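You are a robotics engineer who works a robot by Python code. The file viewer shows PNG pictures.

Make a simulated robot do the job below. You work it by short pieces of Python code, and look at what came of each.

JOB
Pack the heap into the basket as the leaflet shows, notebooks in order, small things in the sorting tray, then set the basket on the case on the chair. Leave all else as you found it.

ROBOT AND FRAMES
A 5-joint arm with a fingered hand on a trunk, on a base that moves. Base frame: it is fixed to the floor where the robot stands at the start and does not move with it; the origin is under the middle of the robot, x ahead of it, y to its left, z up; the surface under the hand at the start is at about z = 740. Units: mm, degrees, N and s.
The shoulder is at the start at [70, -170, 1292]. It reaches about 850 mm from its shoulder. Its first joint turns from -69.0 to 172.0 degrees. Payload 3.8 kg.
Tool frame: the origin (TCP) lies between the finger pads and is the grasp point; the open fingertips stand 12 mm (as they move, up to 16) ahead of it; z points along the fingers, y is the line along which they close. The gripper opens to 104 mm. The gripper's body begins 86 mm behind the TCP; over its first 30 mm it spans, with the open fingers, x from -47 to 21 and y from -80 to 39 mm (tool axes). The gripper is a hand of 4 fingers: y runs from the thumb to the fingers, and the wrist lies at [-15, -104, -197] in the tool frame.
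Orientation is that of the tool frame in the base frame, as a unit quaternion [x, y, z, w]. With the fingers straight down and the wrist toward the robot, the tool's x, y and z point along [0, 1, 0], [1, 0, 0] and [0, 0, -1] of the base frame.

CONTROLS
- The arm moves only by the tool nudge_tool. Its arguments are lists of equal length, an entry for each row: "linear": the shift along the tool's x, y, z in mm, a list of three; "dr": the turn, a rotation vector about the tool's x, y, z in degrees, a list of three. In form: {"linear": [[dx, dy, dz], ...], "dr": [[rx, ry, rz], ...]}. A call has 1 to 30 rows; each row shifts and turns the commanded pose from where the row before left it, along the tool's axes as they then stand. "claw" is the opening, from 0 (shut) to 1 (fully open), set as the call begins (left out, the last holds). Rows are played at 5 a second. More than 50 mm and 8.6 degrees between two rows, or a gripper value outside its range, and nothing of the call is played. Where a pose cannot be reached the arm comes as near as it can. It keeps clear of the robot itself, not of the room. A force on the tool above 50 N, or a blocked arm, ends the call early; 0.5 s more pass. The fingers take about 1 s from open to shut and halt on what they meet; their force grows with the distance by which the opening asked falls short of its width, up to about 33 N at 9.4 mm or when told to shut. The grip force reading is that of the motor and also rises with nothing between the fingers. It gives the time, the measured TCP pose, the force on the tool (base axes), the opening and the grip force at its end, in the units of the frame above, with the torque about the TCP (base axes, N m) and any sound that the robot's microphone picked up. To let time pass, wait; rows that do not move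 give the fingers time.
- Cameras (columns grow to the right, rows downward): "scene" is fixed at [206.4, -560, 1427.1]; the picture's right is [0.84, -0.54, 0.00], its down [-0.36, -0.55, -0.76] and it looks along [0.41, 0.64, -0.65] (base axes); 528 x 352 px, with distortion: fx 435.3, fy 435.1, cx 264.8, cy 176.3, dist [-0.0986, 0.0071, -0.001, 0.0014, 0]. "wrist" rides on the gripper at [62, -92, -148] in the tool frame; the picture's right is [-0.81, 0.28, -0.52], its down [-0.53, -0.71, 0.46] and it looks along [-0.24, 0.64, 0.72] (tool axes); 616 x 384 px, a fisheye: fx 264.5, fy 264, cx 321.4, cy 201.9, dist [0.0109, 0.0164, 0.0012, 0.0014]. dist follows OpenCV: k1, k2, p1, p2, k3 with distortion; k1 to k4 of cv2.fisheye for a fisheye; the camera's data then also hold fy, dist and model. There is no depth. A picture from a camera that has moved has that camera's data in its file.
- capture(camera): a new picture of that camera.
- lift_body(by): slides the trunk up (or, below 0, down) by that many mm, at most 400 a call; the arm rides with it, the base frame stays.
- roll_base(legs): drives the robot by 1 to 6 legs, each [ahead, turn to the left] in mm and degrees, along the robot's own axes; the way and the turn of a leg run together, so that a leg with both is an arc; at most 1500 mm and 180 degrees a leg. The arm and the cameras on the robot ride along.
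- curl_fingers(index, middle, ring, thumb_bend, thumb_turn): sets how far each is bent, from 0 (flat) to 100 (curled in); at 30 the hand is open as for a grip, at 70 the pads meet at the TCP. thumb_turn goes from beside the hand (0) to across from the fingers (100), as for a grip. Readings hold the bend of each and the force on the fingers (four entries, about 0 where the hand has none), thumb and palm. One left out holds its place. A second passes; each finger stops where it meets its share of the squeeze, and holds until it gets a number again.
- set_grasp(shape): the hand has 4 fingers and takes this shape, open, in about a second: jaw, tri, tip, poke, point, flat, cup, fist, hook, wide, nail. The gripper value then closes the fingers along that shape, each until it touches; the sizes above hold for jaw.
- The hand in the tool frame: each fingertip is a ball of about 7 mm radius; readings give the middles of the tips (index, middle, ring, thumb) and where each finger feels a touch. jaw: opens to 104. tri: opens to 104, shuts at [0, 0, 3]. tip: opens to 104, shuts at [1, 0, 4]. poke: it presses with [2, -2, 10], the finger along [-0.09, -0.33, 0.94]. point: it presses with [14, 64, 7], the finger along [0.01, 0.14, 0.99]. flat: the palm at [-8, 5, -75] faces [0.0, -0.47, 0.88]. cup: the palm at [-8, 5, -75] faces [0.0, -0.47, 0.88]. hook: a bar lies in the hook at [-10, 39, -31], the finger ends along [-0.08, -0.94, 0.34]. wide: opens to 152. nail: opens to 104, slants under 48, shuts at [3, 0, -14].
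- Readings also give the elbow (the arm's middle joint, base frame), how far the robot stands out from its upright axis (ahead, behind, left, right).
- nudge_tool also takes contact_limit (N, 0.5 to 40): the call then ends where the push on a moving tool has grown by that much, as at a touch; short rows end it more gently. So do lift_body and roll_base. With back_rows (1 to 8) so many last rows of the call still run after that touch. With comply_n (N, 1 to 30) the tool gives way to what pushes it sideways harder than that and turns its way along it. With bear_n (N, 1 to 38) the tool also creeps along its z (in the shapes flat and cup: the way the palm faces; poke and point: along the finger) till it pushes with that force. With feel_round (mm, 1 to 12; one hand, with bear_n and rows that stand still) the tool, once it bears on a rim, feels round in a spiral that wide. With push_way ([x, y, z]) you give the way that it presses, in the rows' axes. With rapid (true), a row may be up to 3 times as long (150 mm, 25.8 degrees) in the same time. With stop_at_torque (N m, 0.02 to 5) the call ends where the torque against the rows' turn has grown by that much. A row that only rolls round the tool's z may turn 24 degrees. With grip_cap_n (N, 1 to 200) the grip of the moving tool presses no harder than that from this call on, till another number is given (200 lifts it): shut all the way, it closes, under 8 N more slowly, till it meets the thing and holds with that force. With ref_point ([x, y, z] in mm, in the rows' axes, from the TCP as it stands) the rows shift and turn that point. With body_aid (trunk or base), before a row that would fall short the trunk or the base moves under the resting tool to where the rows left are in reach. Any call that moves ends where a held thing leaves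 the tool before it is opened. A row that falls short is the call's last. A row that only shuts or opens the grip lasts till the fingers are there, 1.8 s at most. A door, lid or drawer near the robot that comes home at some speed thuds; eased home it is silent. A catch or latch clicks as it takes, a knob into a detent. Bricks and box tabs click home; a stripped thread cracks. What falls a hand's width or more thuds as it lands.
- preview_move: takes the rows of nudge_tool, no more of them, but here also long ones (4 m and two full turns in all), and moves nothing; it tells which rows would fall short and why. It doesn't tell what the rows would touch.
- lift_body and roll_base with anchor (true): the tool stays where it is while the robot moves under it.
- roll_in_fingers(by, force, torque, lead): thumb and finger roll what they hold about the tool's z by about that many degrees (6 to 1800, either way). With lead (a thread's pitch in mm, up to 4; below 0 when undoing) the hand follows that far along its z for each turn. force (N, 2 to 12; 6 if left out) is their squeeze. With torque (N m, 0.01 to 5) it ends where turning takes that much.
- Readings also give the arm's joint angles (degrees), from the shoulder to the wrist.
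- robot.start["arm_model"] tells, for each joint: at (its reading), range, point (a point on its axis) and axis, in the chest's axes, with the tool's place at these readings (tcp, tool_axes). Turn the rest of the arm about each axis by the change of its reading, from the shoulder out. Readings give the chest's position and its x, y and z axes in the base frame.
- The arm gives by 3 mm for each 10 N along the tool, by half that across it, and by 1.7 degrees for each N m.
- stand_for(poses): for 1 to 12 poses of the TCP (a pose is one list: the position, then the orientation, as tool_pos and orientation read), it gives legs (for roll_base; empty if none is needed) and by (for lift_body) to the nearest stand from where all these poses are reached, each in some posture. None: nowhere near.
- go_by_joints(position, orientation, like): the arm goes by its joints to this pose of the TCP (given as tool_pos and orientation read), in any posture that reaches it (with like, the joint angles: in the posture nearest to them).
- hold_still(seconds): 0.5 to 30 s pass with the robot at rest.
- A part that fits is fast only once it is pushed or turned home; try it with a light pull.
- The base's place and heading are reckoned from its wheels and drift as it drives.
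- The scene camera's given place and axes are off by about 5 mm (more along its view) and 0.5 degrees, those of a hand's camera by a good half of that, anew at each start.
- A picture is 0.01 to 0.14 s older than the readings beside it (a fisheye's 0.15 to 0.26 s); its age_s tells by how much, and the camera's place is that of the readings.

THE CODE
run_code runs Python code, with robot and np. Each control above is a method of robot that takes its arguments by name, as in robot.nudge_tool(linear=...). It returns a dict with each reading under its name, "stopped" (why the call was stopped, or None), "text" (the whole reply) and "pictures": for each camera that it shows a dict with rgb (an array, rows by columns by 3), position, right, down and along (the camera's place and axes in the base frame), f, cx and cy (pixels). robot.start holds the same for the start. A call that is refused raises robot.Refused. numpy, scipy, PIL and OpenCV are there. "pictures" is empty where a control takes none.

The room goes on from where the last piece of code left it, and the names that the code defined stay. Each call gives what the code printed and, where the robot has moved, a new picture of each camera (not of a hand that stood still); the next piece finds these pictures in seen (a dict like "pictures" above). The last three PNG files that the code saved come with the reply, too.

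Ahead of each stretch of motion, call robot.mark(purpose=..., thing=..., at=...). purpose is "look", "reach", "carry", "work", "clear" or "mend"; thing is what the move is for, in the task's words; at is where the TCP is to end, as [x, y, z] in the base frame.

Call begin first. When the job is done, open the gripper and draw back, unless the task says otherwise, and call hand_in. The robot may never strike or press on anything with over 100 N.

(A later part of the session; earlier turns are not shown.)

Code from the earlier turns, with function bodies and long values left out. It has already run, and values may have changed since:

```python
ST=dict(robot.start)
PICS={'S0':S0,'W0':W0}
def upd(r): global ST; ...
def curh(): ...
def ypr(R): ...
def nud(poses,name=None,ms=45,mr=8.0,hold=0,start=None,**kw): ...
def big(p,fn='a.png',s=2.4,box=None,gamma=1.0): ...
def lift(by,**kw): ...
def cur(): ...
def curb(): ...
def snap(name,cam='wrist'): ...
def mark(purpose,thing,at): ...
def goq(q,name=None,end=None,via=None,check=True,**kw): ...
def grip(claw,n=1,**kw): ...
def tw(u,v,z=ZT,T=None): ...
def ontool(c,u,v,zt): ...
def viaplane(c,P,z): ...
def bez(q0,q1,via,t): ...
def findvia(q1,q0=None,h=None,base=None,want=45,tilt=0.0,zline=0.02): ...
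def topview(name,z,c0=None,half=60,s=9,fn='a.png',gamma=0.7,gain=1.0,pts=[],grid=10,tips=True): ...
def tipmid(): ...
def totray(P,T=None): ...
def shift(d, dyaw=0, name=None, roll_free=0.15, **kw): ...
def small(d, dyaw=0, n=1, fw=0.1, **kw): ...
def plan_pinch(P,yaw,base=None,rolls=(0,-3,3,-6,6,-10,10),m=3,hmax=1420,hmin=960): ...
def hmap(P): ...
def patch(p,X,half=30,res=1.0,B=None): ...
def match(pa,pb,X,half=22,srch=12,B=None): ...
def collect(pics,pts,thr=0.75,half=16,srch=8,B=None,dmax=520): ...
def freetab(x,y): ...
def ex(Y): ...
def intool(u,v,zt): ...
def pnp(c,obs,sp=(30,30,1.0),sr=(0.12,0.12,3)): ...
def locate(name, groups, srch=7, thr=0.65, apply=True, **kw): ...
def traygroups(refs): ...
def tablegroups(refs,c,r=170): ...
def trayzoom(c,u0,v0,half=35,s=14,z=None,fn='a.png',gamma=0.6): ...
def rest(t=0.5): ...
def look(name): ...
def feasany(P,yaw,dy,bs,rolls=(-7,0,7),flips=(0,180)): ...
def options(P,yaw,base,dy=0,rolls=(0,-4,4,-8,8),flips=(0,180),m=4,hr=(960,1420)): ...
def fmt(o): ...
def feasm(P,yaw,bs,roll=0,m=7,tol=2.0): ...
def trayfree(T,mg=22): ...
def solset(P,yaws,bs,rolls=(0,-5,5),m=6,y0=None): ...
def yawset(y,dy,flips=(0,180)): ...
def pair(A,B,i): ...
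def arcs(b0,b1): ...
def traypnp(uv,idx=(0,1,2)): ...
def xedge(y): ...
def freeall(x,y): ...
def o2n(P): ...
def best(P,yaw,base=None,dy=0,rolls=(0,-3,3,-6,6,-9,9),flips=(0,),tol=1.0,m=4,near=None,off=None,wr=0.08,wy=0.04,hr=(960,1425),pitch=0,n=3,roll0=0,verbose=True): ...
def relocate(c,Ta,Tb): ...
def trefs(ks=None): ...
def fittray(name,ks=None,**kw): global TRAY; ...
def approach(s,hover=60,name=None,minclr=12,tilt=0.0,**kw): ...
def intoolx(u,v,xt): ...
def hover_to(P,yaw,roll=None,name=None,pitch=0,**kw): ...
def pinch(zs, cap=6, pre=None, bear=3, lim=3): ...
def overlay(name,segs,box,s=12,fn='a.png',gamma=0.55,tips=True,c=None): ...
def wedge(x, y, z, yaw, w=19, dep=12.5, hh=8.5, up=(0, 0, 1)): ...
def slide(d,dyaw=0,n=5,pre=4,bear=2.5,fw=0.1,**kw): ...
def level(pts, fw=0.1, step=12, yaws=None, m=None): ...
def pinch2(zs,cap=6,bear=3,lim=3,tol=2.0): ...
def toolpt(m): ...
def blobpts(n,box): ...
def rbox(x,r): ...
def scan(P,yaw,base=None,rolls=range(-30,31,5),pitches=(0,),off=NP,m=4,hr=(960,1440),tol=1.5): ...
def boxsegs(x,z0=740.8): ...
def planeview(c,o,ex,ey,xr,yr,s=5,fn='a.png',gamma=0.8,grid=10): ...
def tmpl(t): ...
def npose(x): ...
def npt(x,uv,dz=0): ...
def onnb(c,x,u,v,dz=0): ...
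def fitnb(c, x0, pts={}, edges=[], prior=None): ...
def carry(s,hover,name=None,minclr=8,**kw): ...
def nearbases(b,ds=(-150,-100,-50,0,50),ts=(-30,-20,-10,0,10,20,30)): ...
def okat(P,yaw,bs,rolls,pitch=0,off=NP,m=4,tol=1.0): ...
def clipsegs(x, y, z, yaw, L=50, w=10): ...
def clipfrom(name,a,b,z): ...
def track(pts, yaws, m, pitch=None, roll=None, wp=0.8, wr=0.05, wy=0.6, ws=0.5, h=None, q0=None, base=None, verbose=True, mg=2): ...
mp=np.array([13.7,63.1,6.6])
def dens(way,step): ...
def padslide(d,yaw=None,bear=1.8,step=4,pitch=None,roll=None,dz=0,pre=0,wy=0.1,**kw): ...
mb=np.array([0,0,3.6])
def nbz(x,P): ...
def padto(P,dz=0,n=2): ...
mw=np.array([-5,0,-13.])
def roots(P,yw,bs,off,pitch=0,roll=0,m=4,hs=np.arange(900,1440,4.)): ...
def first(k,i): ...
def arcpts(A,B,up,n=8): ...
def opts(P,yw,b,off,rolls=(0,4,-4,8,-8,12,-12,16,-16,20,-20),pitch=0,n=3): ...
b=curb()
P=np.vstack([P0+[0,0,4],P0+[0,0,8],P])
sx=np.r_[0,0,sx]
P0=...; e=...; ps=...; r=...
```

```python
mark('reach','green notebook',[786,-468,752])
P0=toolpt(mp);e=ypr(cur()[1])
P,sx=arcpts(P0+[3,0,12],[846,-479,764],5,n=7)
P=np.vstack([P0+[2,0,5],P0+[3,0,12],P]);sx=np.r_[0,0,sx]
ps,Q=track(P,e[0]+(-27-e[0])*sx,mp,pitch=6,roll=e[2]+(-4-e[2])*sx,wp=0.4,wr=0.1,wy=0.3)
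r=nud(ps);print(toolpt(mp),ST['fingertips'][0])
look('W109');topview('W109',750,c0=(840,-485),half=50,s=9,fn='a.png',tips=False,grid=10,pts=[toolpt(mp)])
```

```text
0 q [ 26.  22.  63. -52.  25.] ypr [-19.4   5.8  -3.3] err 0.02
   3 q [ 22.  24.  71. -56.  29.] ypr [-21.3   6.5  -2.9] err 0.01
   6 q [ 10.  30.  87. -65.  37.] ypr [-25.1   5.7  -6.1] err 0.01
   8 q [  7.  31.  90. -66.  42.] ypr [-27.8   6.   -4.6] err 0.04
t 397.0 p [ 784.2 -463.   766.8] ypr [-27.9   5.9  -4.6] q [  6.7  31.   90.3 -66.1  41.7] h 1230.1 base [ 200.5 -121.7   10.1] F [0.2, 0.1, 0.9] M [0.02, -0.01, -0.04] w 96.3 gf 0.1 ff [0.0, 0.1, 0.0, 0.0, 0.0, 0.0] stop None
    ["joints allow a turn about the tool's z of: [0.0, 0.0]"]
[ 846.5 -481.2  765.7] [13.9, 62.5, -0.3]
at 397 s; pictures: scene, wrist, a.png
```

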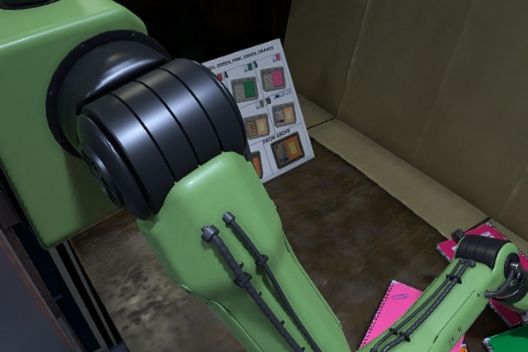

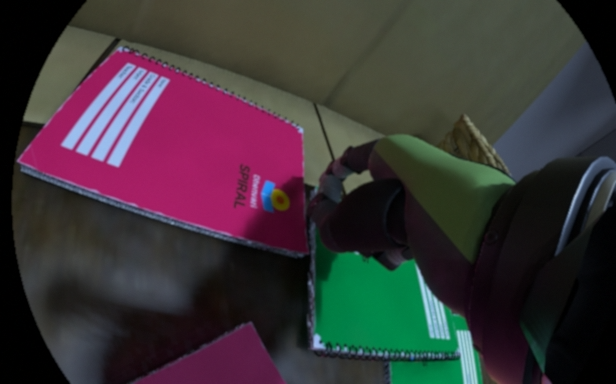

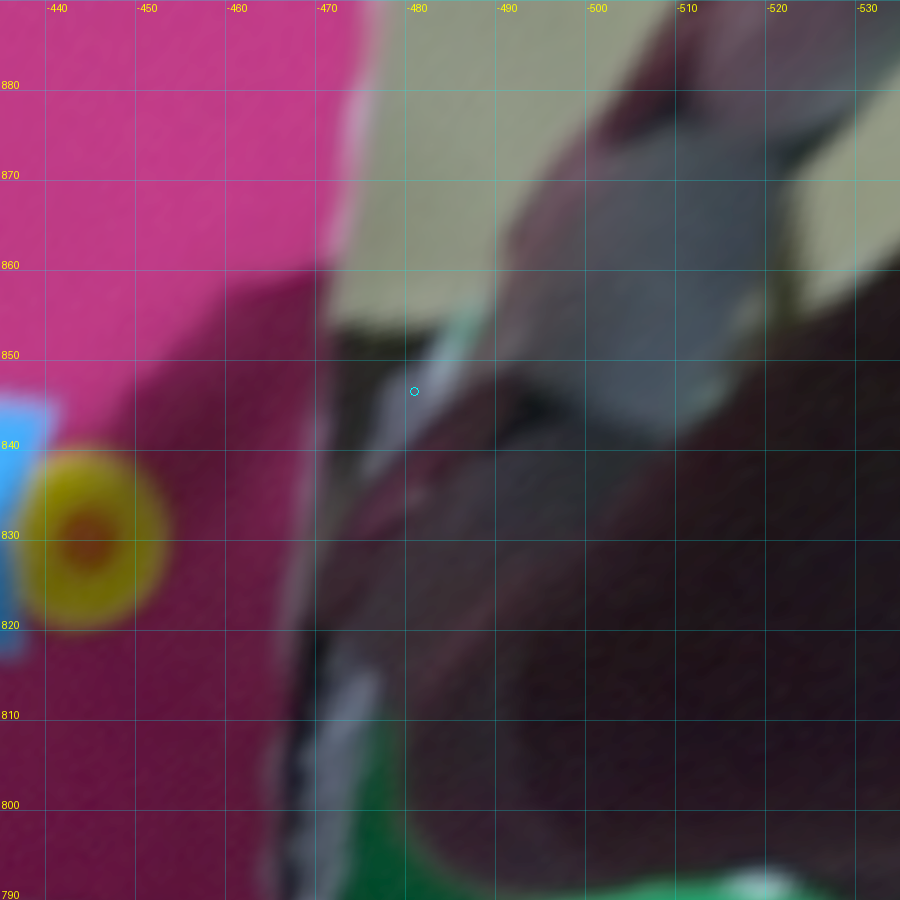

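```python
padto([843.5,-476.3],dz=-6,n=2);print(toolpt(mp))
r=lift(741.5-toolpt(mp)[2],contact_limit=2);print(r.get('touch'),toolpt(mp))
if toolpt(mp)[2]<745.5:
    mark('work','green notebook',cur()[0]+[-6,-23,0])
    P0=toolpt(mp);e=ypr(cur()[1]);pts=[P0+np.array([-6,-23,0])*t for t in np.linspace(0,1,6)[1:]]
    ps,Q=track(pts,[e[0]-1]*5,mp,pitch=e[1],roll=e[2],wp=0.5,wr=0.1,wy=0.3)
    r=nud(ps,contact_limit=8);print(r.get('touch'),toolpt(mp))
look('W110');topview('W110',750,c0=(830,-500),half=70,s=7,fn='a.png',tips=False,grid=10,pts=[toolpt(mp)])
```

```text
t 398.2 p [ 780.3 -458.9  758.2] ypr [-27.4   6.2  -4. ] q [  5.6  30.6  90.3 -64.7  42.1] h 1230.1 base [ 200.3 -121.7   10.1] F [0.6, 1.0, -0.5] M [-0.04, 0.01, -0.01] w 96.3 gf 0.0 ff [0.1, 0.1, 0.1, 0.0, 0.1, 0.0] stop None
    ["joints allow a turn about the tool's z of: [0.0, 0.0]"]
[ 842.8 -476.5  757.5]
t 400.0 p [ 780.3 -458.6  743.5] ypr [-27.6   6.1  -3.9] q [  5.6  30.6  90.3 -64.7  42.2] h 1212.6 base [ 200.3 -123.6   10.1] F [0.1, -0.2, 0.7] M [0.01, -0.02, -0.07] w 0.1 gf 0.0 ff [1.0, 0.1, 0.0, 0.0, 0.0, 0.1] stop None
    ['touch: [[18.6, 59.7, -2.9], -, -, -]']
[[18.6, 59.7, -2.9], None, None, None] [ 842.7 -476.4  742.7]
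   0 q [  6.  31.  90. -65.  43.] ypr [-28.1   6.   -4.1] err 0.0
   3 q [  5.  32.  90. -65.  43.] ypr [-28.8   6.1  -5.2] err 0.0
   4 q [  5.  33.  90. -65.  43.] ypr [-28.9   6.2  -5.7] err 0.0
t 401.4 p [ 775.5 -479.8  742. ] ypr [-28.6   5.9  -5.8] q [  5.1  32.5  89.3 -65.   42.9] h 1212.6 base [ 200.4 -123.5   10.1] F [0.2, 1.4, -0.1] M [-0.04, -0.02, 0.06] w 95.5 gf 0.0 ff [0.4, 0.1, 0.0, 0.0, 0.0, 0.1] stop None
    ['touch: [[6.7, 64.2, 0.2], -, -, -]', "joints allow a turn about the tool's z of: [0.0, 0.0]"]
[[6.7, 64.2, 0.2], None, None, None] [ 837.6 -498.9  740.6]
at 402 s; pictures: scene, wrist, a.png
```

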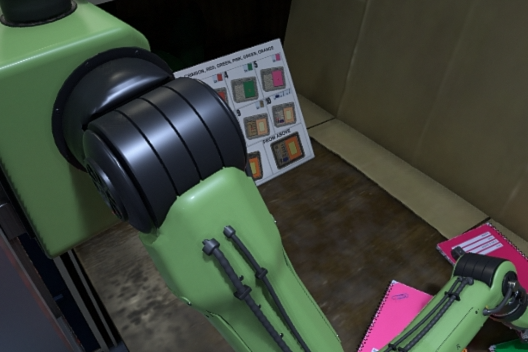

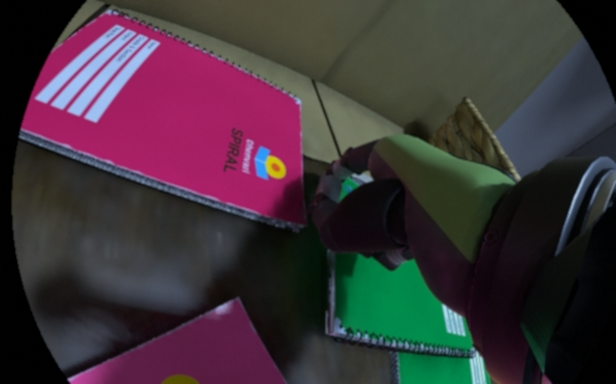

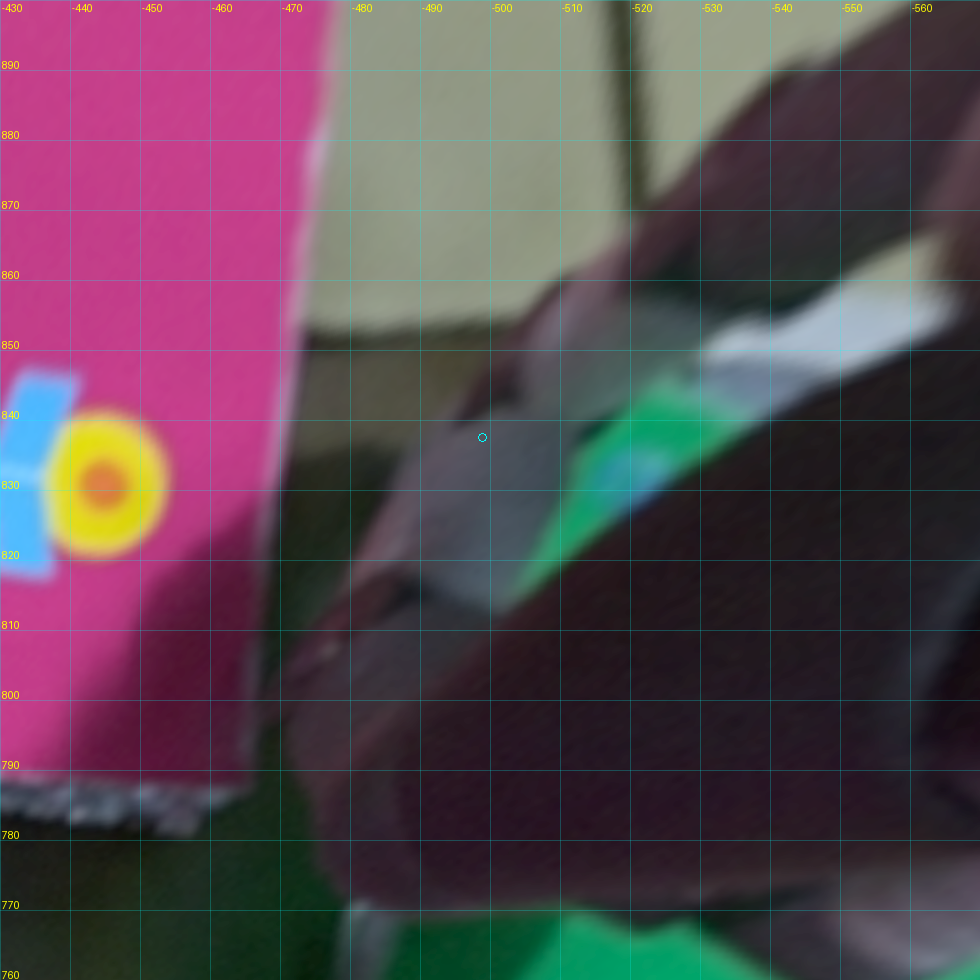

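```python
mark('reach','small blue paper clip',[762,-500,752])
P0=toolpt(mp);e=ypr(cur()[1])
P,sx=arcpts(P0+[0,2,16],[820.3,-527.3,760],3,n=5)
P=np.vstack([P0+[0,1.5,8],P0+[0,2,16],P]);sx=np.r_[0,0,sx]
ps,Q=track(P,e[0]+(-36-e[0])*sx,mp,pitch=6,roll=e[2]+(-2-e[2])*sx,wp=0.4,wr=0.1,wy=0.3)
r=nud(ps);print(toolpt(mp),ST['fingertips'][0])
look('W111');topview('W111',750.3,c0=(835,-515),half=45,s=10,fn='a.png',tips=False,grid=10,pts=[toolpt(mp)])
```

```text
0 q [  5.  33.  91. -66.  43.] ypr [-29.    6.1  -5.8] err 0.01
   3 q [  5.  34.  93. -70.  46.] ypr [-31.7   6.3  -5.7] err 0.0
   6 q [  4.  36.  93. -71.  51.] ypr [-36.6   6.   -5.1] err 0.01
t 403.8 p [ 760.6 -499.4  760.8] ypr [-36.6   6.   -5.2] q [  3.6  35.9  93.2 -71.5  51.1] h 1212.6 base [ 200.5 -123.4   10.1] F [0.4, 0.2, 0.7] M [0.03, 0.05, -0.01] w 95.5 gf 0.0 ff [0.0, 0.0, 0.1, 0.0, 0.0, 0.0] stop None
    ["joints allow a turn about the tool's z of: [0.0, 0.0]"]
[ 819.5 -526.8  759.6] [14.3, 63.0, -0.4]
at 404 s; pictures: scene, wrist, a.png
```

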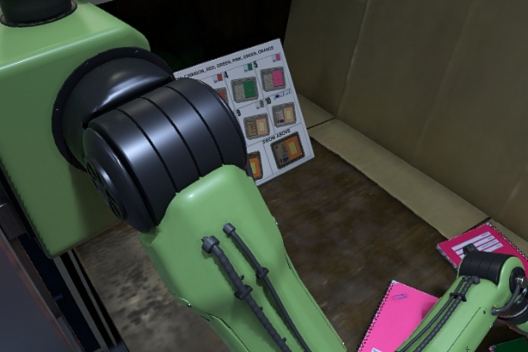

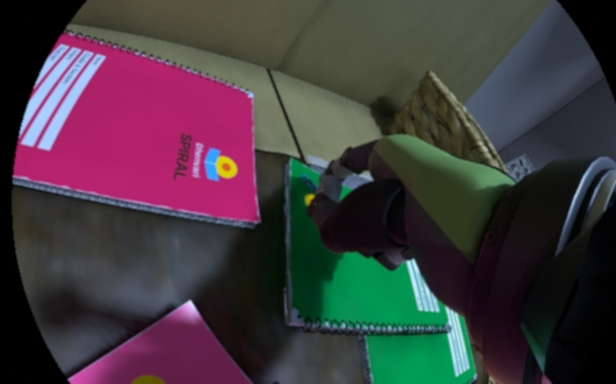

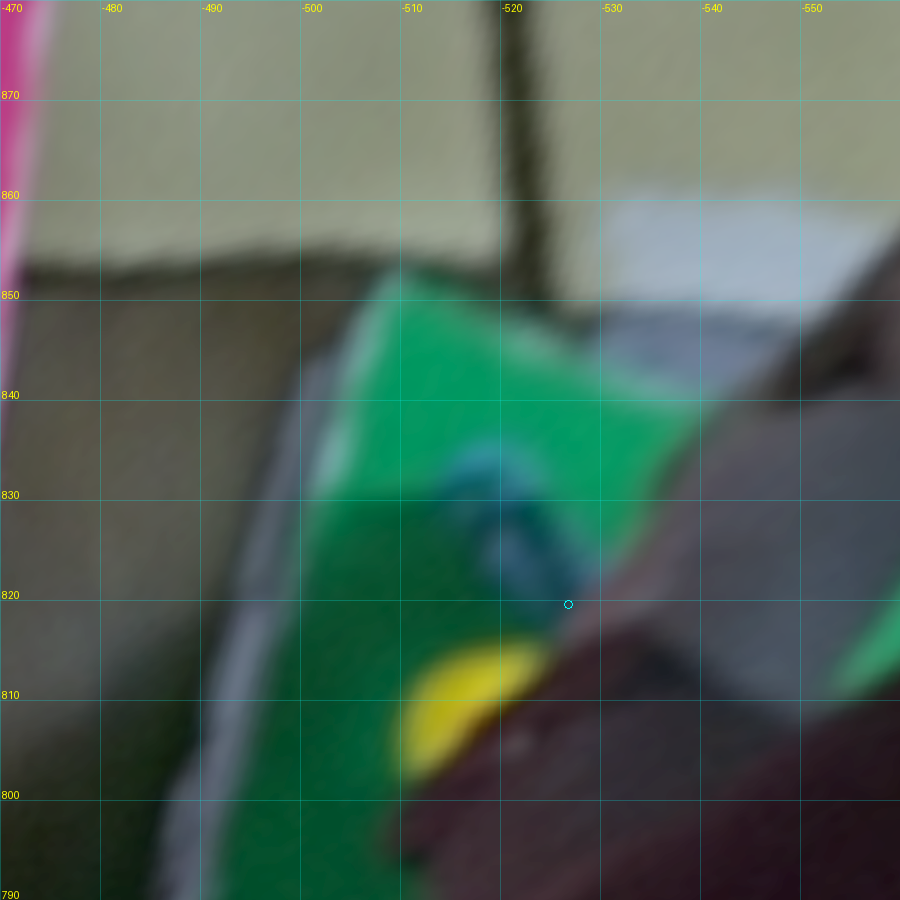

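```python
r=lift(748-toolpt(mp)[2],contact_limit=1.2);print(r.get('touch'),toolpt(mp))
mark('work','small blue paper clip',[783,-500,750])
def padpath(pts2,dyaw=0,bear=1.6,step=4,pre=2,dz=0,roll=None,pitch=None,wy=0.5):
    P0=toolpt(mp);e=ypr(cur()[1]);d=dens([P0[:2]]+list(pts2),step);n=len(d);t=np.arange(1,n+1)/n;pts=np.c_[d,P0[2]+dz*t]
    ps,Q=track(pts,e[0]+dyaw*t,mp,pitch=e[1] if pitch is None else pitch,roll=e[2] if roll is None else roll,wp=0.4,wr=0.1,wy=wy)
    r=nud([cur()]*pre+ps,bear_n=bear,hold=1);print(r.get('touch'),ST['fingertips'][0],toolpt(mp));return r
padpath([[844,-516.5]],dyaw=12,dz=-1.5)
look('W112');topview('W112',749.8,c0=(845,-510),half=35,s=13,fn='a.png',tips=False,grid=10,pts=[toolpt(mp)])
```

```text
t 405.9 p [ 760.2 -500.3  752. ] ypr [-36.5   6.1  -5.3] q [  3.5  36.   93.5 -71.7  51.2] h 1202.1 base [ 199.2 -122.4   10.1] F [0.5, 0.3, -0.1] M [0.0, -0.03, 0.03] w 0.0 gf 0.0 ff [0.8, 0.1, 0.1, 0.0, 0.0, 0.1] stop the force on the tool changed by as much as was asked; the commanded pose is now the measured one
    ['touch: [[13.7, 62.4, 5.9], -, -, -]', 'stopped: the force on the tool changed by as much as was asked; the commanded pose is now the measured one']
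[[13.7, 62.4, 5.9], None, None, None] [ 819.  -527.6  750.9]
   0 q [  4.  36.  93. -71.  49.] ypr [-34.8   6.2  -6.2] err 0.0
   3 q [  5.  35.  91. -69.  43.] ypr [-29.7   6.4  -8.9] err 0.0
   6 q [  7.  35.  89. -67.  37.] ypr [-24.7   6.5 -11.7] err 0.0
t 408.4 p [ 780.9 -500.7  750.4] ypr [-24.8   6.6 -11.5] q [  6.7  34.6  89.3 -66.5  36.6] h 1202.1 base [ 199.2 -122.4   10.1] F [0.6, 0.0, 0.7] M [0.01, 0.0, -0.01] w 95.9 gf 0.0 ff [0.6, 0.1, 0.0, 0.1, 0.1, 0.0] stop None
    ['touch: [[14.5, 60.6, 6.2], -, -, -]', "joints allow a turn about the tool's z of: [0.0, 0.0]"]
[[14.5, 60.6, 6.2], None, None, None] [12.6, 62.2, -0.4] [ 843.8 -516.5  748.5]
at 409 s; pictures: scene, wrist, a.png
```

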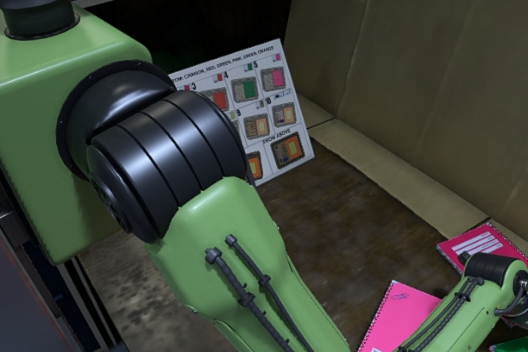

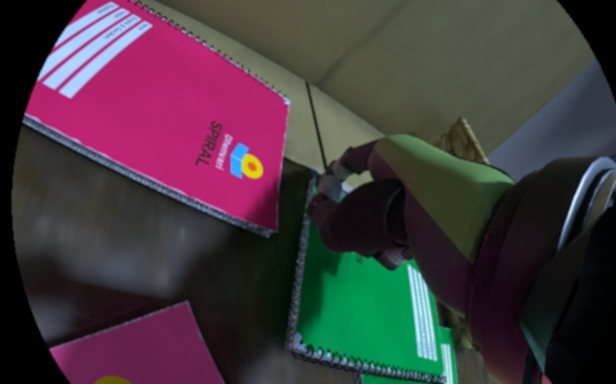

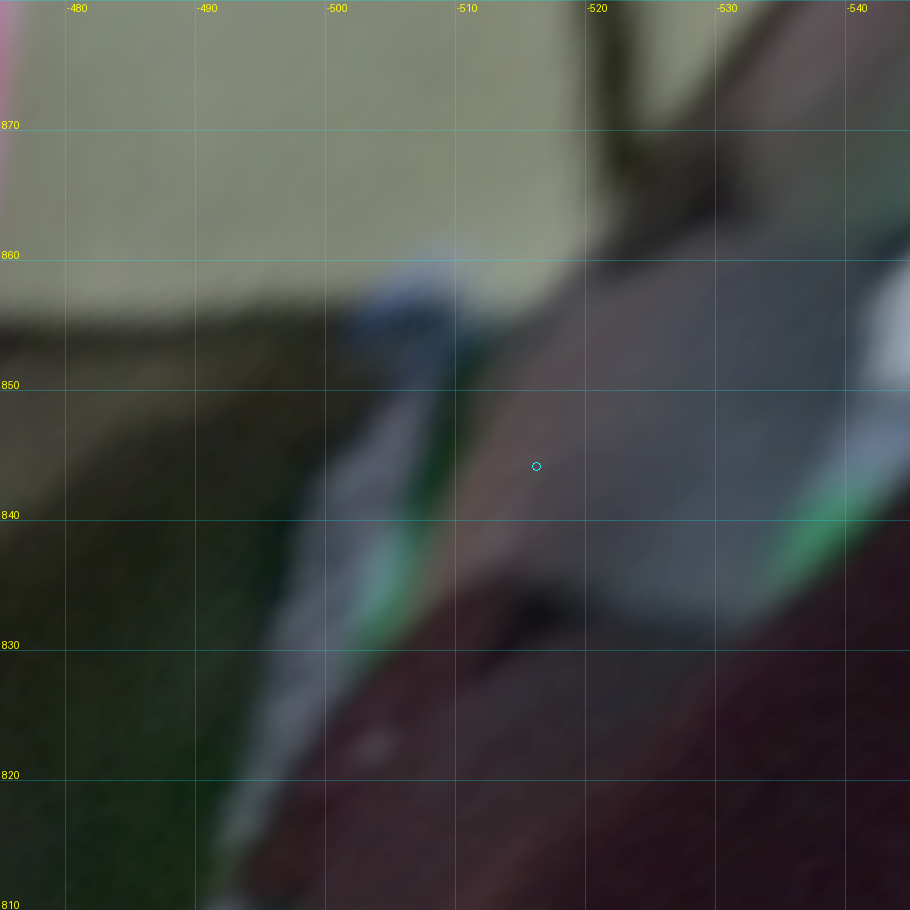

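```python
padpath([toolpt(mp)[:2]+[1.8,1.4]],bear=1.5,pre=1)
mark('clear','small blue paper clip',cur()[0]+[0,0,30])
lift(30)
look('W113');topview('W113',749.8,c0=(845,-510),half=35,s=13,fn='a.png',tips=False,grid=10,pts=[toolpt(mp)])
for yw in (-50,-42,-35): print(yw,opts([856,-506,750.5],yw,curb(),mb,pitch=4,n=5))
```

```text
0 q [  7.  34.  89. -66.  37.] ypr [-24.8   6.6 -11.2] err 0.0
t 410.1 p [ 783.6 -500.2  750.3] ypr [-24.6   6.6 -11.5] q [  6.9  34.4  89.  -66.3  36.5] h 1202.1 base [ 199.1 -122.4   10.1] F [0.1, -0.2, 1.2] M [-0.02, -0.07, -0.01] w 0.0 gf 0.0 ff [1.4, 0.0, 0.0, 0.1, 0.0, 0.0] stop None
    ['touch: [[15.1, 64.1, 5.9], -, -, -]', "joints allow a turn about the tool's z of: [0.0, 0.0]"]
[[15.1, 64.1, 5.9], None, None, None] [13.8, 64.3, -0.4] [ 846.6 -515.7  748.4]
t 411.1 p [ 784.6 -499.4  777.9] ypr [-24.7   6.4 -11.4] q [  7.   34.4  88.8 -66.3  36.4] h 1230.3 base [ 200.2 -124.2   10.1] F [0.2, 0.6, 0.2] M [-0.02, 0.04, 0.01] w 0.0 gf 0.1 ff [0.1, 0.0, 0.0, 0.0, 0.0, 0.1] stop None
-50 [(0, 944, 10), (0, 1032, 20), (4, 1144, 39), (8, 1204, 52), (12, 1248, 52)]
-42 [(0, 1180, 46), (4, 1244, 52), (-4, 1092, 30), (8, 1300, 43)]
-35 [(0, 1268, 50), (4, 1332, 26), (-4, 1196, 50), (-8, 1108, 34)]
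at 412 s; pictures: scene, wrist, a.png
```

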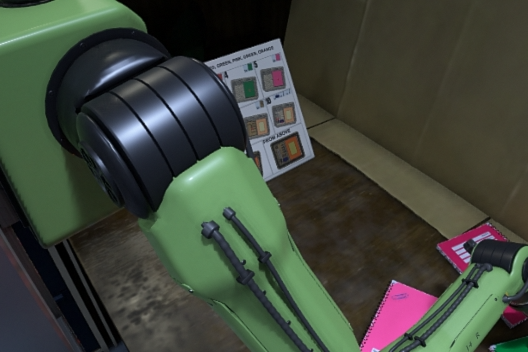

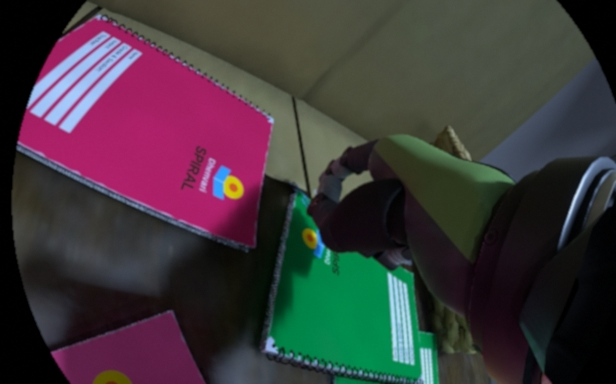

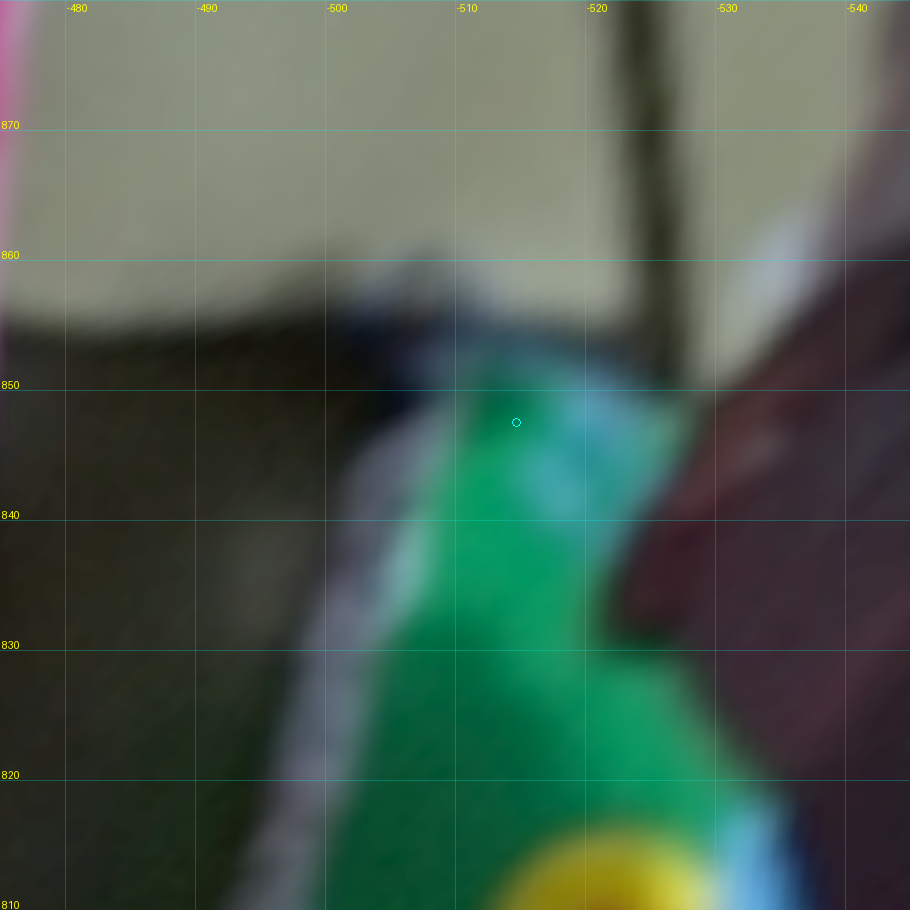

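```python
mb=np.array([0.8,0,3.6])
s=best([855,-507.3,750.5],-42,pitch=4,off=mb,rolls=(0,),roll0=2,tol=0.4,hr=(1100,1300))[0]
mark('reach','small blue paper clip',s['p'])
lift(14)
r=upd(robot.set_grasp(shape='tip'))
via,c=findvia(s['q'],h=curh())
goq(s['q'],via=via,end=(s['p']+[0,0,curh()-s['h']],s['R']),claw=0.15,grip_cap_n=6)
lift(s['h']+18-curh())
look('W114');topview('W114',749.8,c0=(850,-508),half=35,s=13,fn='a.png');print(toolpt(mb),ST['fingertips'])
```

```text
0.3 yaw -42(+0) roll 2 h 1220 m 53 q [23, 30, 65, -60, 48] err 0.0
t 412.5 p [ 782.7 -499.5  793.3] ypr [-24.7   6.6 -11.5] q [  6.9  34.4  89.1 -66.4  36.5] h 1245.7 base [ 199.8 -122.4   10.1] F [0.5, -0.4, -0.2] M [0.0, 0.01, -0.03] w 0.0 gf 0.0 ff [0.0, 0.1, 0.0, 0.0, 0.0, 0.0] stop None
via [ 0.  -0.1  0.4 -0.2 -0. ] clear [29, 28, 27, 26, 26, 25, 24, 23, 23, 22, 21, 21, 20, 19, 18] tilt 12.3
t 414.9 p [ 855.1 -508.3  779.6] ypr [-42.1   4.    2.1] q [ 23.1  30.2  65.4 -59.8  47.9] h 1245.7 base [ 199.5 -122.4   10.1] F [-0.6, 0.2, -0.1] M [-0.01, -0.02, 0.0] w 22.4 gf 4.7 ff [0.0, 0.0, 0.0, 0.0, 0.0, 0.0] stop None
    ["joints allow a turn about the tool's z of: [0.0, 0.0]"]
t 415.8 p [ 854.8 -507.6  771.3] ypr [-42.1   4.    2.1] q [ 23.1  30.2  65.4 -59.7  47.8] h 1237.9 base [ 200.7 -122.9   10.1] F [0.7, -0.6, 0.6] M [0.01, -0.01, 0.0] w 16.3 gf 0.1 ff [0.0, 0.0, 0.0, 0.1, 0.0, 0.1] stop None
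tips [ 866.9 -516.9  768.2] [ 843.3 -497.5  767.1] mid [ 855.1 -507.2  767.7]
[ 855.5 -507.3  767.3] [[1.3, 14.9, 3.8], [-9.3, -3.0, -47.0], [-25.3, -7.2, -55.5], [0.0, -15.6, 2.7]]
at 416 s; pictures: scene, wrist, a.png
```

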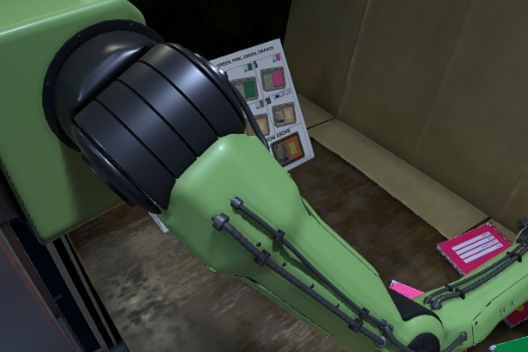

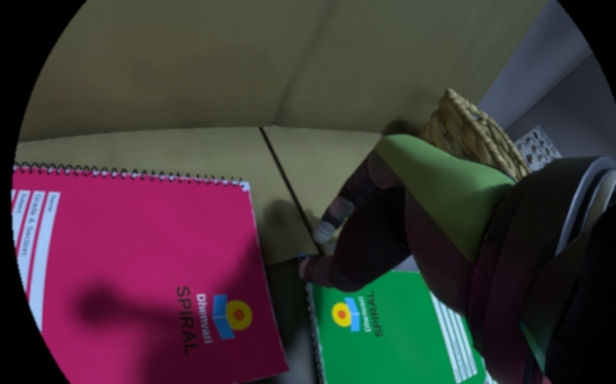

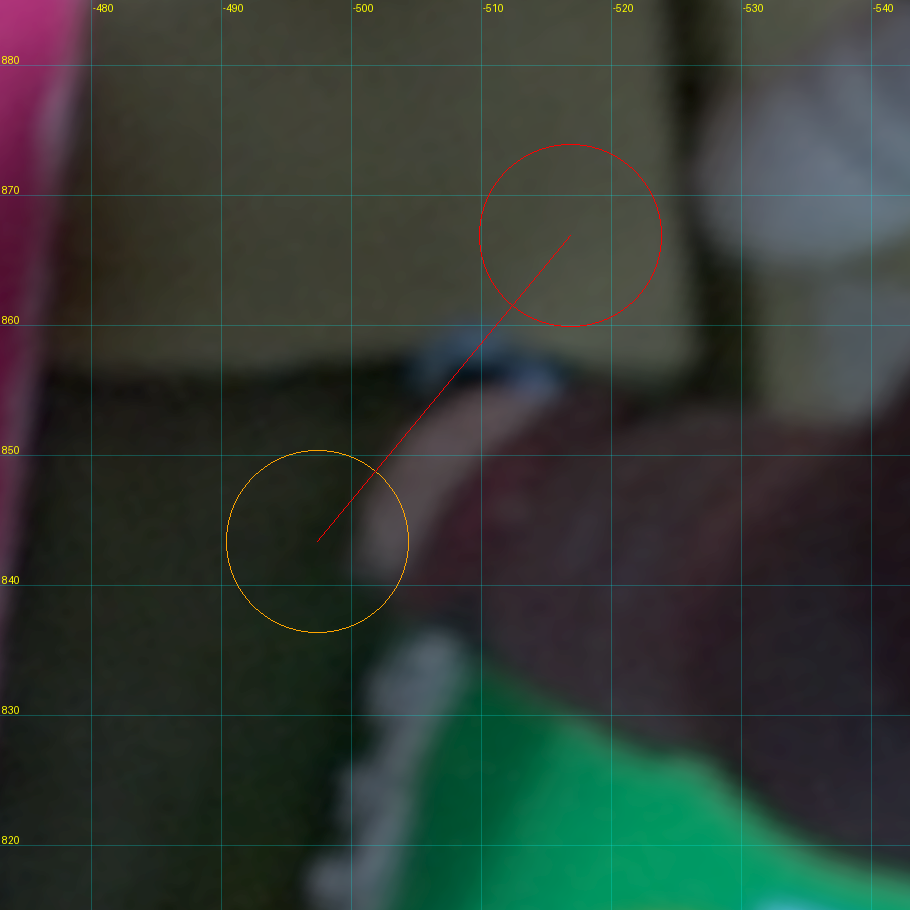

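```python
small([-0.8,-2.7,-4],n=2)
r=lift(748.5-tipmid()[2],contact_limit=2)
print(r.get('touch'),ST['fingertips'],tipmid())
look('W115');topview('W115',749.8,c0=(850,-508),half=35,s=13,fn='a.png',gamma=0.5);print(ST['finger forces'])
```

```text
small: lean [ 0.  -0.   0.1] err 0.0
t 417.2 p [ 854.  -509.9  767.2] ypr [-42.1   4.    2.1] q [ 23.   30.2  64.4 -58.7  47.9] h 1237.9 base [ 200.9 -123.    10.1] F [-0.2, -0.7, -0.3] M [0.01, 0.0, -0.01] w 16.0 gf 0.0 ff [0.0, 0.1, 0.0, 0.1, 0.1, 0.0] stop None
    ["joints allow a turn about the tool's z of: [0.0, 0.0]"]
t 418.8 p [ 854.  -510.4  754.7] ypr [-42.1   4.2   2. ] q [ 23.1  30.3  64.5 -58.9  47.8] h 1223.9 base [ 200.6 -122.3   10.1] F [0.3, 0.5, 0.7] M [0.0, 0.01, 0.0] w 16.1 gf 0.1 ff [0.2, 0.0, 0.0, 0.1, 0.4, 0.1] stop the force on the tool changed by as much as was asked; the commanded pose is now the measured one
    ['touch: [-, -, -, [-6.3, -12.6, 5.1]]', 'stopped: the force on the tool changed by as much as was asked; the commanded pose is now the measured one']
[None, None, None, [-6.3, -12.6, 5.1]] [[1.3, 14.9, 3.8], [-9.3, -3.0, -47.0], [-25.3, -7.2, -55.5], [0.0, -15.6, 2.7]] [ 854.5 -509.8  751.5]
tips [ 866.2 -519.5  752. ] [ 842.7 -500.1  750.9] mid [ 854.5 -509.8  751.5]
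[0.4, 0.0, 0.1, 0.0, 0.4, 0.1]
at 419 s; pictures: scene, wrist, a.png
```

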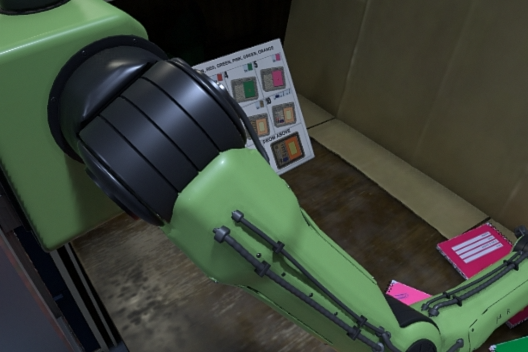

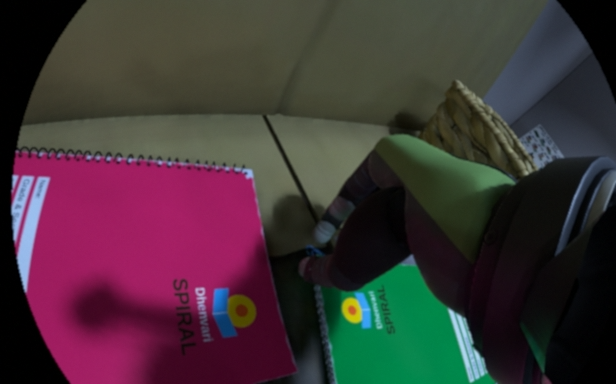

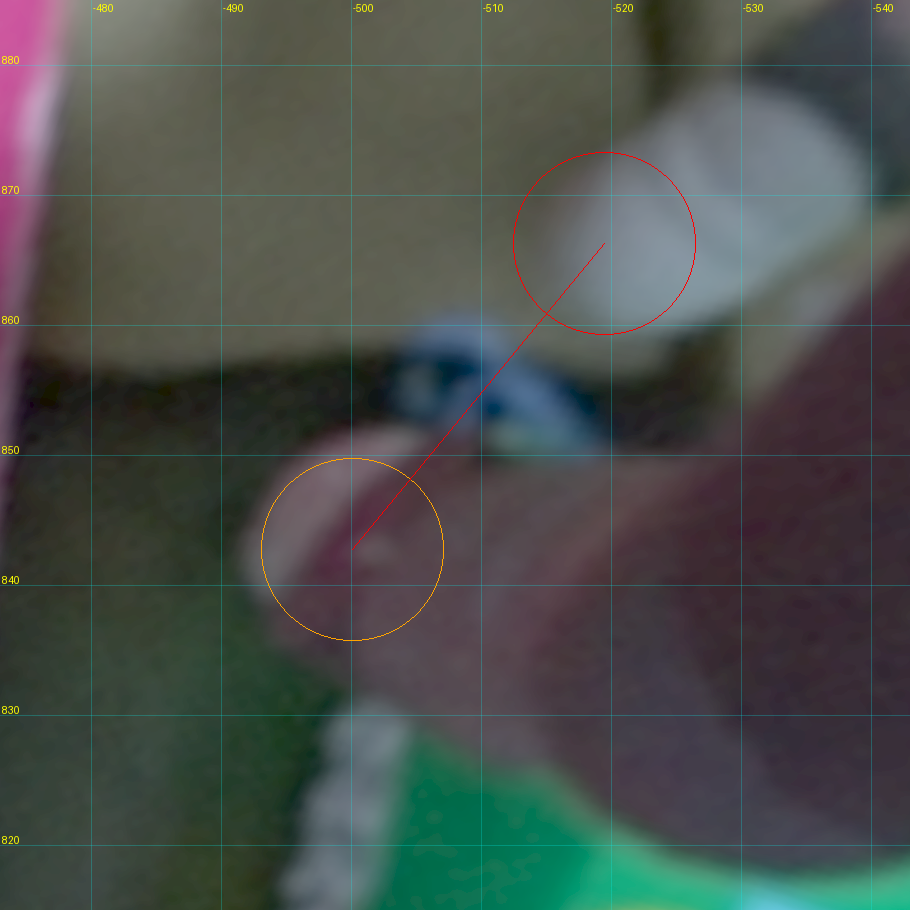

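```python
ps,Q=track([toolpt(mb)+[1.3,1.5,-0.4]],[ypr(cur()[1])[0]],mb,verbose=False)
r=nud(ps,hold=1)
r=grip(0,n=4,grip_cap_n=6);print(r.get('touch'),ST['fingertips'],tipmid())
snap('W116');big(PICS['W116'],'a.png',s=8,box=(270,200,380,310),gamma=0.5)
if min(ST['finger forces'][0],ST['finger forces'][4])>2:
    mark('carry','small blue paper clip',tw(18,28,760))
    r=lift(25);print(r.get('touch'),ST['fingertips'])
    look('W117');big(PICS['W117'],'b.png',s=8,box=(270,200,380,310),gamma=0.5)
```

```text
t 420.0 p [ 856.7 -508.8  756.1] ypr [-42.    4.3   2.2] q [ 23.3  30.2  64.4 -58.9  47.7] h 1223.9 base [ 200.3 -122.2   10.1] F [-0.3, -1.3, 2.3] M [-0.02, -0.01, -0.06] w 12.7 gf 0.1 ff [2.2, 0.0, 0.0, 0.0, 0.1, 0.0] stop None
    ['touch: [[3.5, 17.2, 12.6], -, -, -]', "joints allow a turn about the tool's z of: [0.0, 0.0]"]
t 421.7 p [ 855.2 -507.1  755.9] ypr [-42.    4.1   2.1] q [ 23.3  30.1  64.3 -58.9  47.7] h 1223.9 base [ 200.4 -122.1   10.1] F [1.4, 0.6, 2.3] M [-0.01, 0.0, 0.03] w 0.2 gf 4.7 ff [0.0, 0.0, 0.1, 0.0, 0.1, 0.0] stop None
    ['mean force: [0.61, -0.21, 2.39]', "joints allow a turn about the tool's z of: [0.0, 0.0]"]
None [[1.2, 3.8, 4.3], [-9.2, -3.5, -55.5], [-24.8, -7.1, -61.8], [-0.2, -6.9, 2.9]] [ 854.7 -505.8  752.2]
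at 422 s; pictures: scene, wrist, a.png
```

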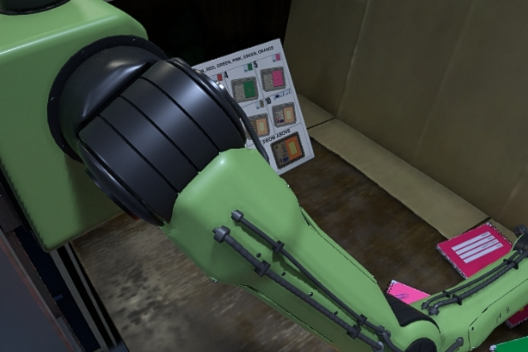

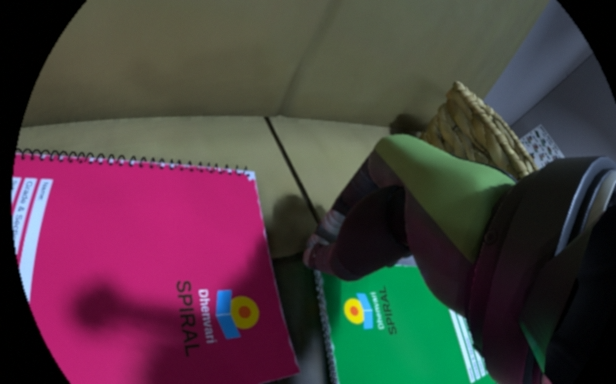

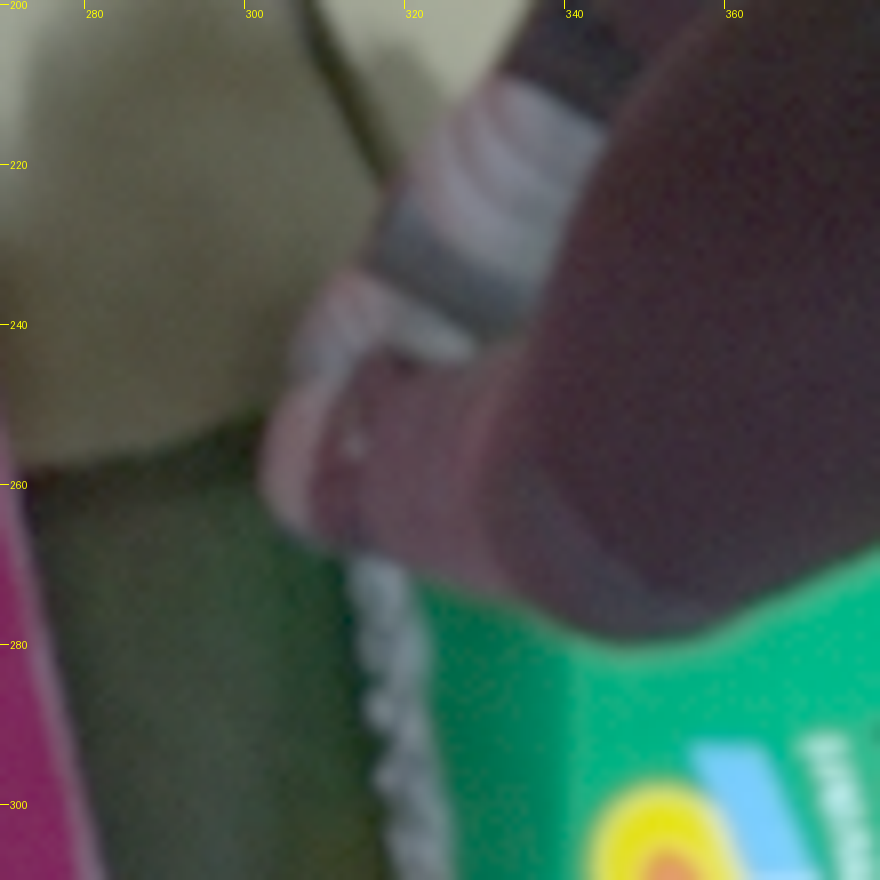

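```python
mark('mend','small blue paper clip',cur()[0]+[0,0,12])
r=lift(12)
r=grip(0.15,n=3)
look('W117');topview('W117',749.8,c0=(845,-515),half=45,s=10,fn='a.png',gamma=0.5)
big(PICS['W117'],'b.png',s=7,box=(260,200,400,330),gamma=0.5)
```

```text
t 422.6 p [ 855.5 -509.1  765.3] ypr [-42.    4.    2.1] q [ 23.3  30.   63.9 -58.5  47.7] h 1236.9 base [ 201.2 -123.3   10.1] F [-0.1, -0.5, -0.5] M [0.0, 0.0, 0.04] w 0.2 gf 6.1 ff [0.0, 0.1, 0.1, 0.1, 0.1, 0.1] stop None
t 423.9 p [ 856.1 -509.2  766.1] ypr [-42.    4.    2.1] q [ 23.4  30.1  64.  -58.6  47.7] h 1236.9 base [ 200.9 -123.2   10.1] F [0.1, 0.2, 0.8] M [0.03, 0.04, 0.0] w 16.8 gf 0.1 ff [0.0, 0.0, 0.1, 0.0, 0.0, 0.0] stop None
    ['mean force: [0.17, 0.21, -0.25]', "joints allow a turn about the tool's z of: [0.0, 0.0]"]
tips [ 869.5 -519.   762.4] [ 844.7 -498.7  761.9] mid [ 857.1 -508.9  762.2]
at 424 s; pictures: scene, wrist, a.png, b.png
```

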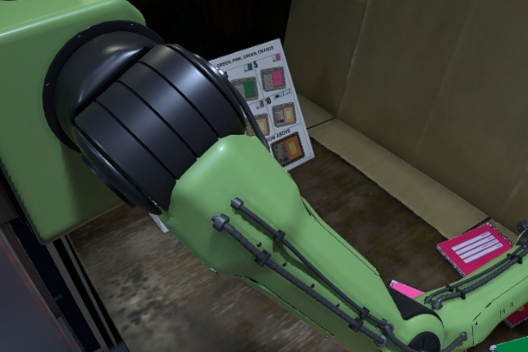

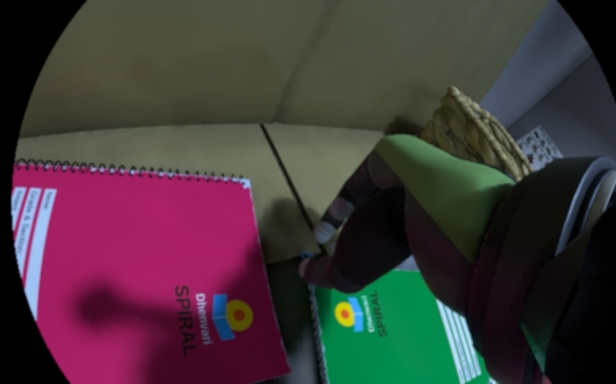

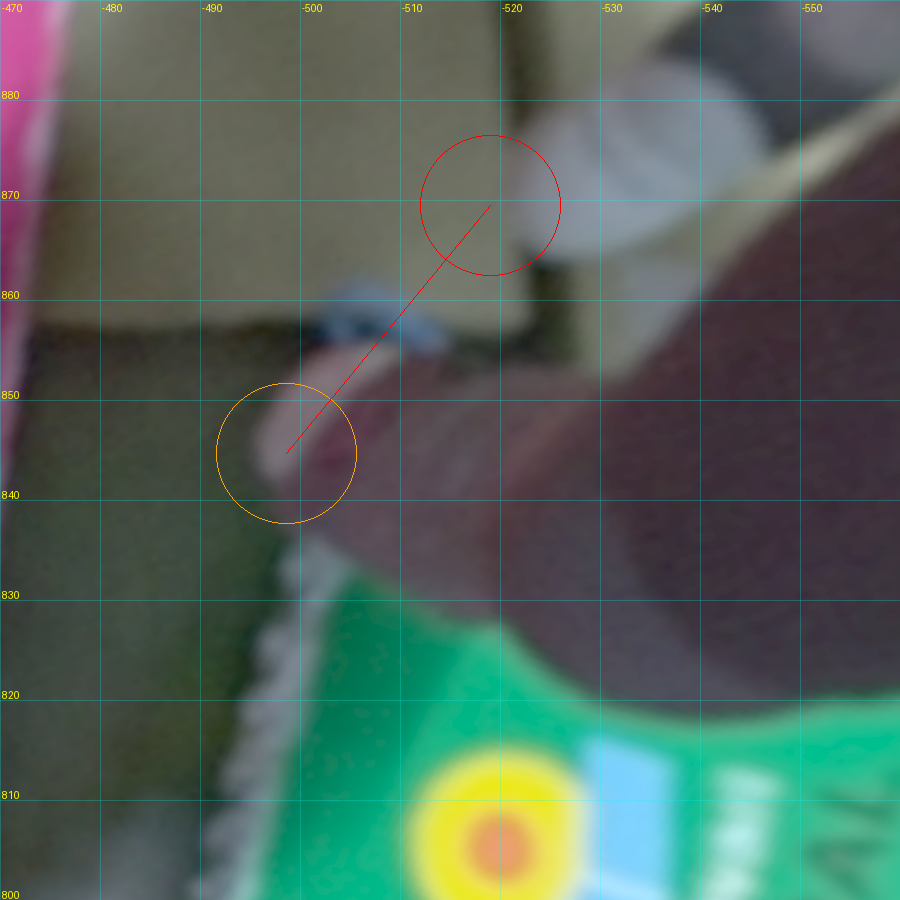

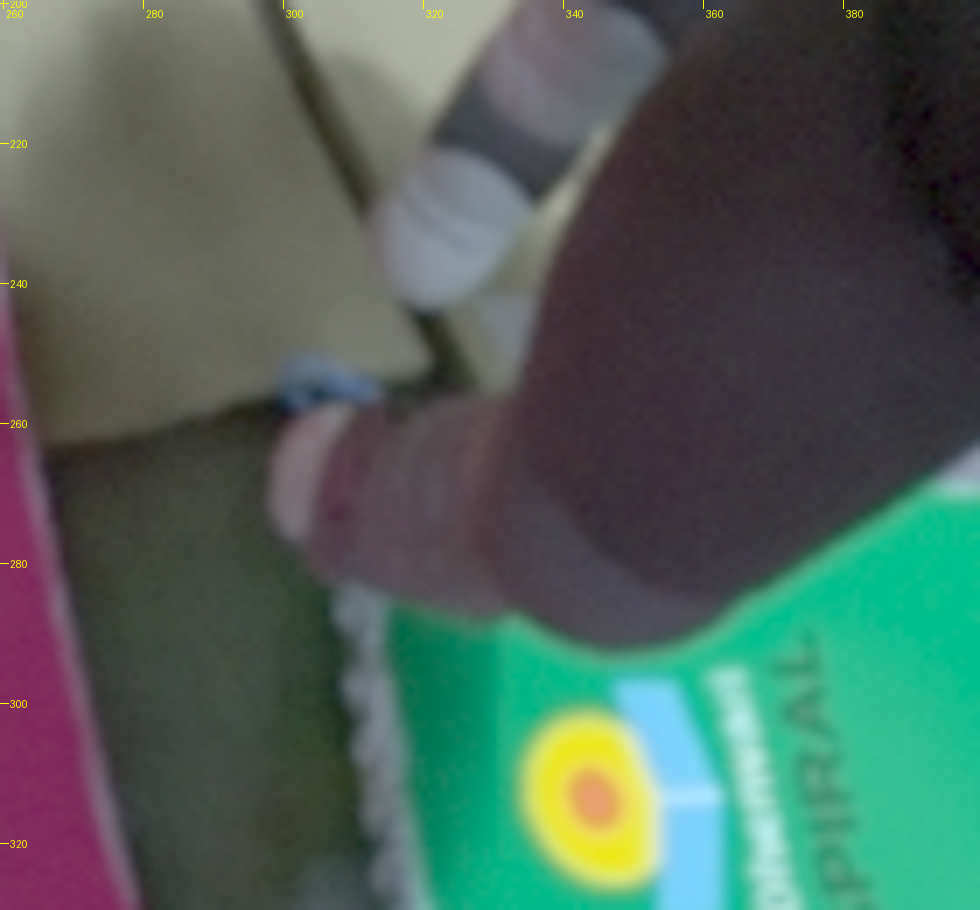

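```python
lift(10)
r=upd(robot.set_grasp(shape='nail'))
r=grip(0.17,n=5,grip_cap_n=6)
print(ST['fingertips'],tipmid())
look('W118');topview('W118',749.8,c0=(850,-510),half=40,s=11,fn='a.png',gamma=0.5)
```

```text
t 425.3 p [ 856.5 -509.9  775.5] ypr [-42.    4.    2.1] q [ 23.4  30.1  63.9 -58.5  47.7] h 1246.2 base [ 200.4 -122.5   10.1] F [-1.0, 0.7, 0.9] M [0.03, -0.03, -0.03] w 16.8 gf 0.1 ff [0.0, 0.1, 0.1, 0.0, 0.1, 0.0] stop None
t 429.1 p [ 856.4 -509.7  775.8] ypr [-42.    4.1   2.1] q [ 23.4  30.1  64.  -58.6  47.7] h 1246.2 base [ 200.2 -122.3   10.1] F [0.7, 0.8, 1.0] M [-0.01, 0.0, 0.02] w 17.3 gf 0.1 ff [0.0, 0.0, 0.1, 0.0, 0.0, 0.0] stop None
    ['mean force: [-0.08, 0.08, -0.09]', "joints allow a turn about the tool's z of: [0.0, 0.0]"]
[[2.9, 15.8, -13.4], [-8.9, -4.4, -46.9], [-25.6, -6.9, -54.5], [1.4, -17.6, -14.3]] [ 856.1 -507.2  789.6]
tips [ 869.  -517.8  790.4] [ 843.2 -496.6  788.8] mid [ 856.1 -507.2  789.6]
at 430 s; pictures: scene, wrist, a.png
```

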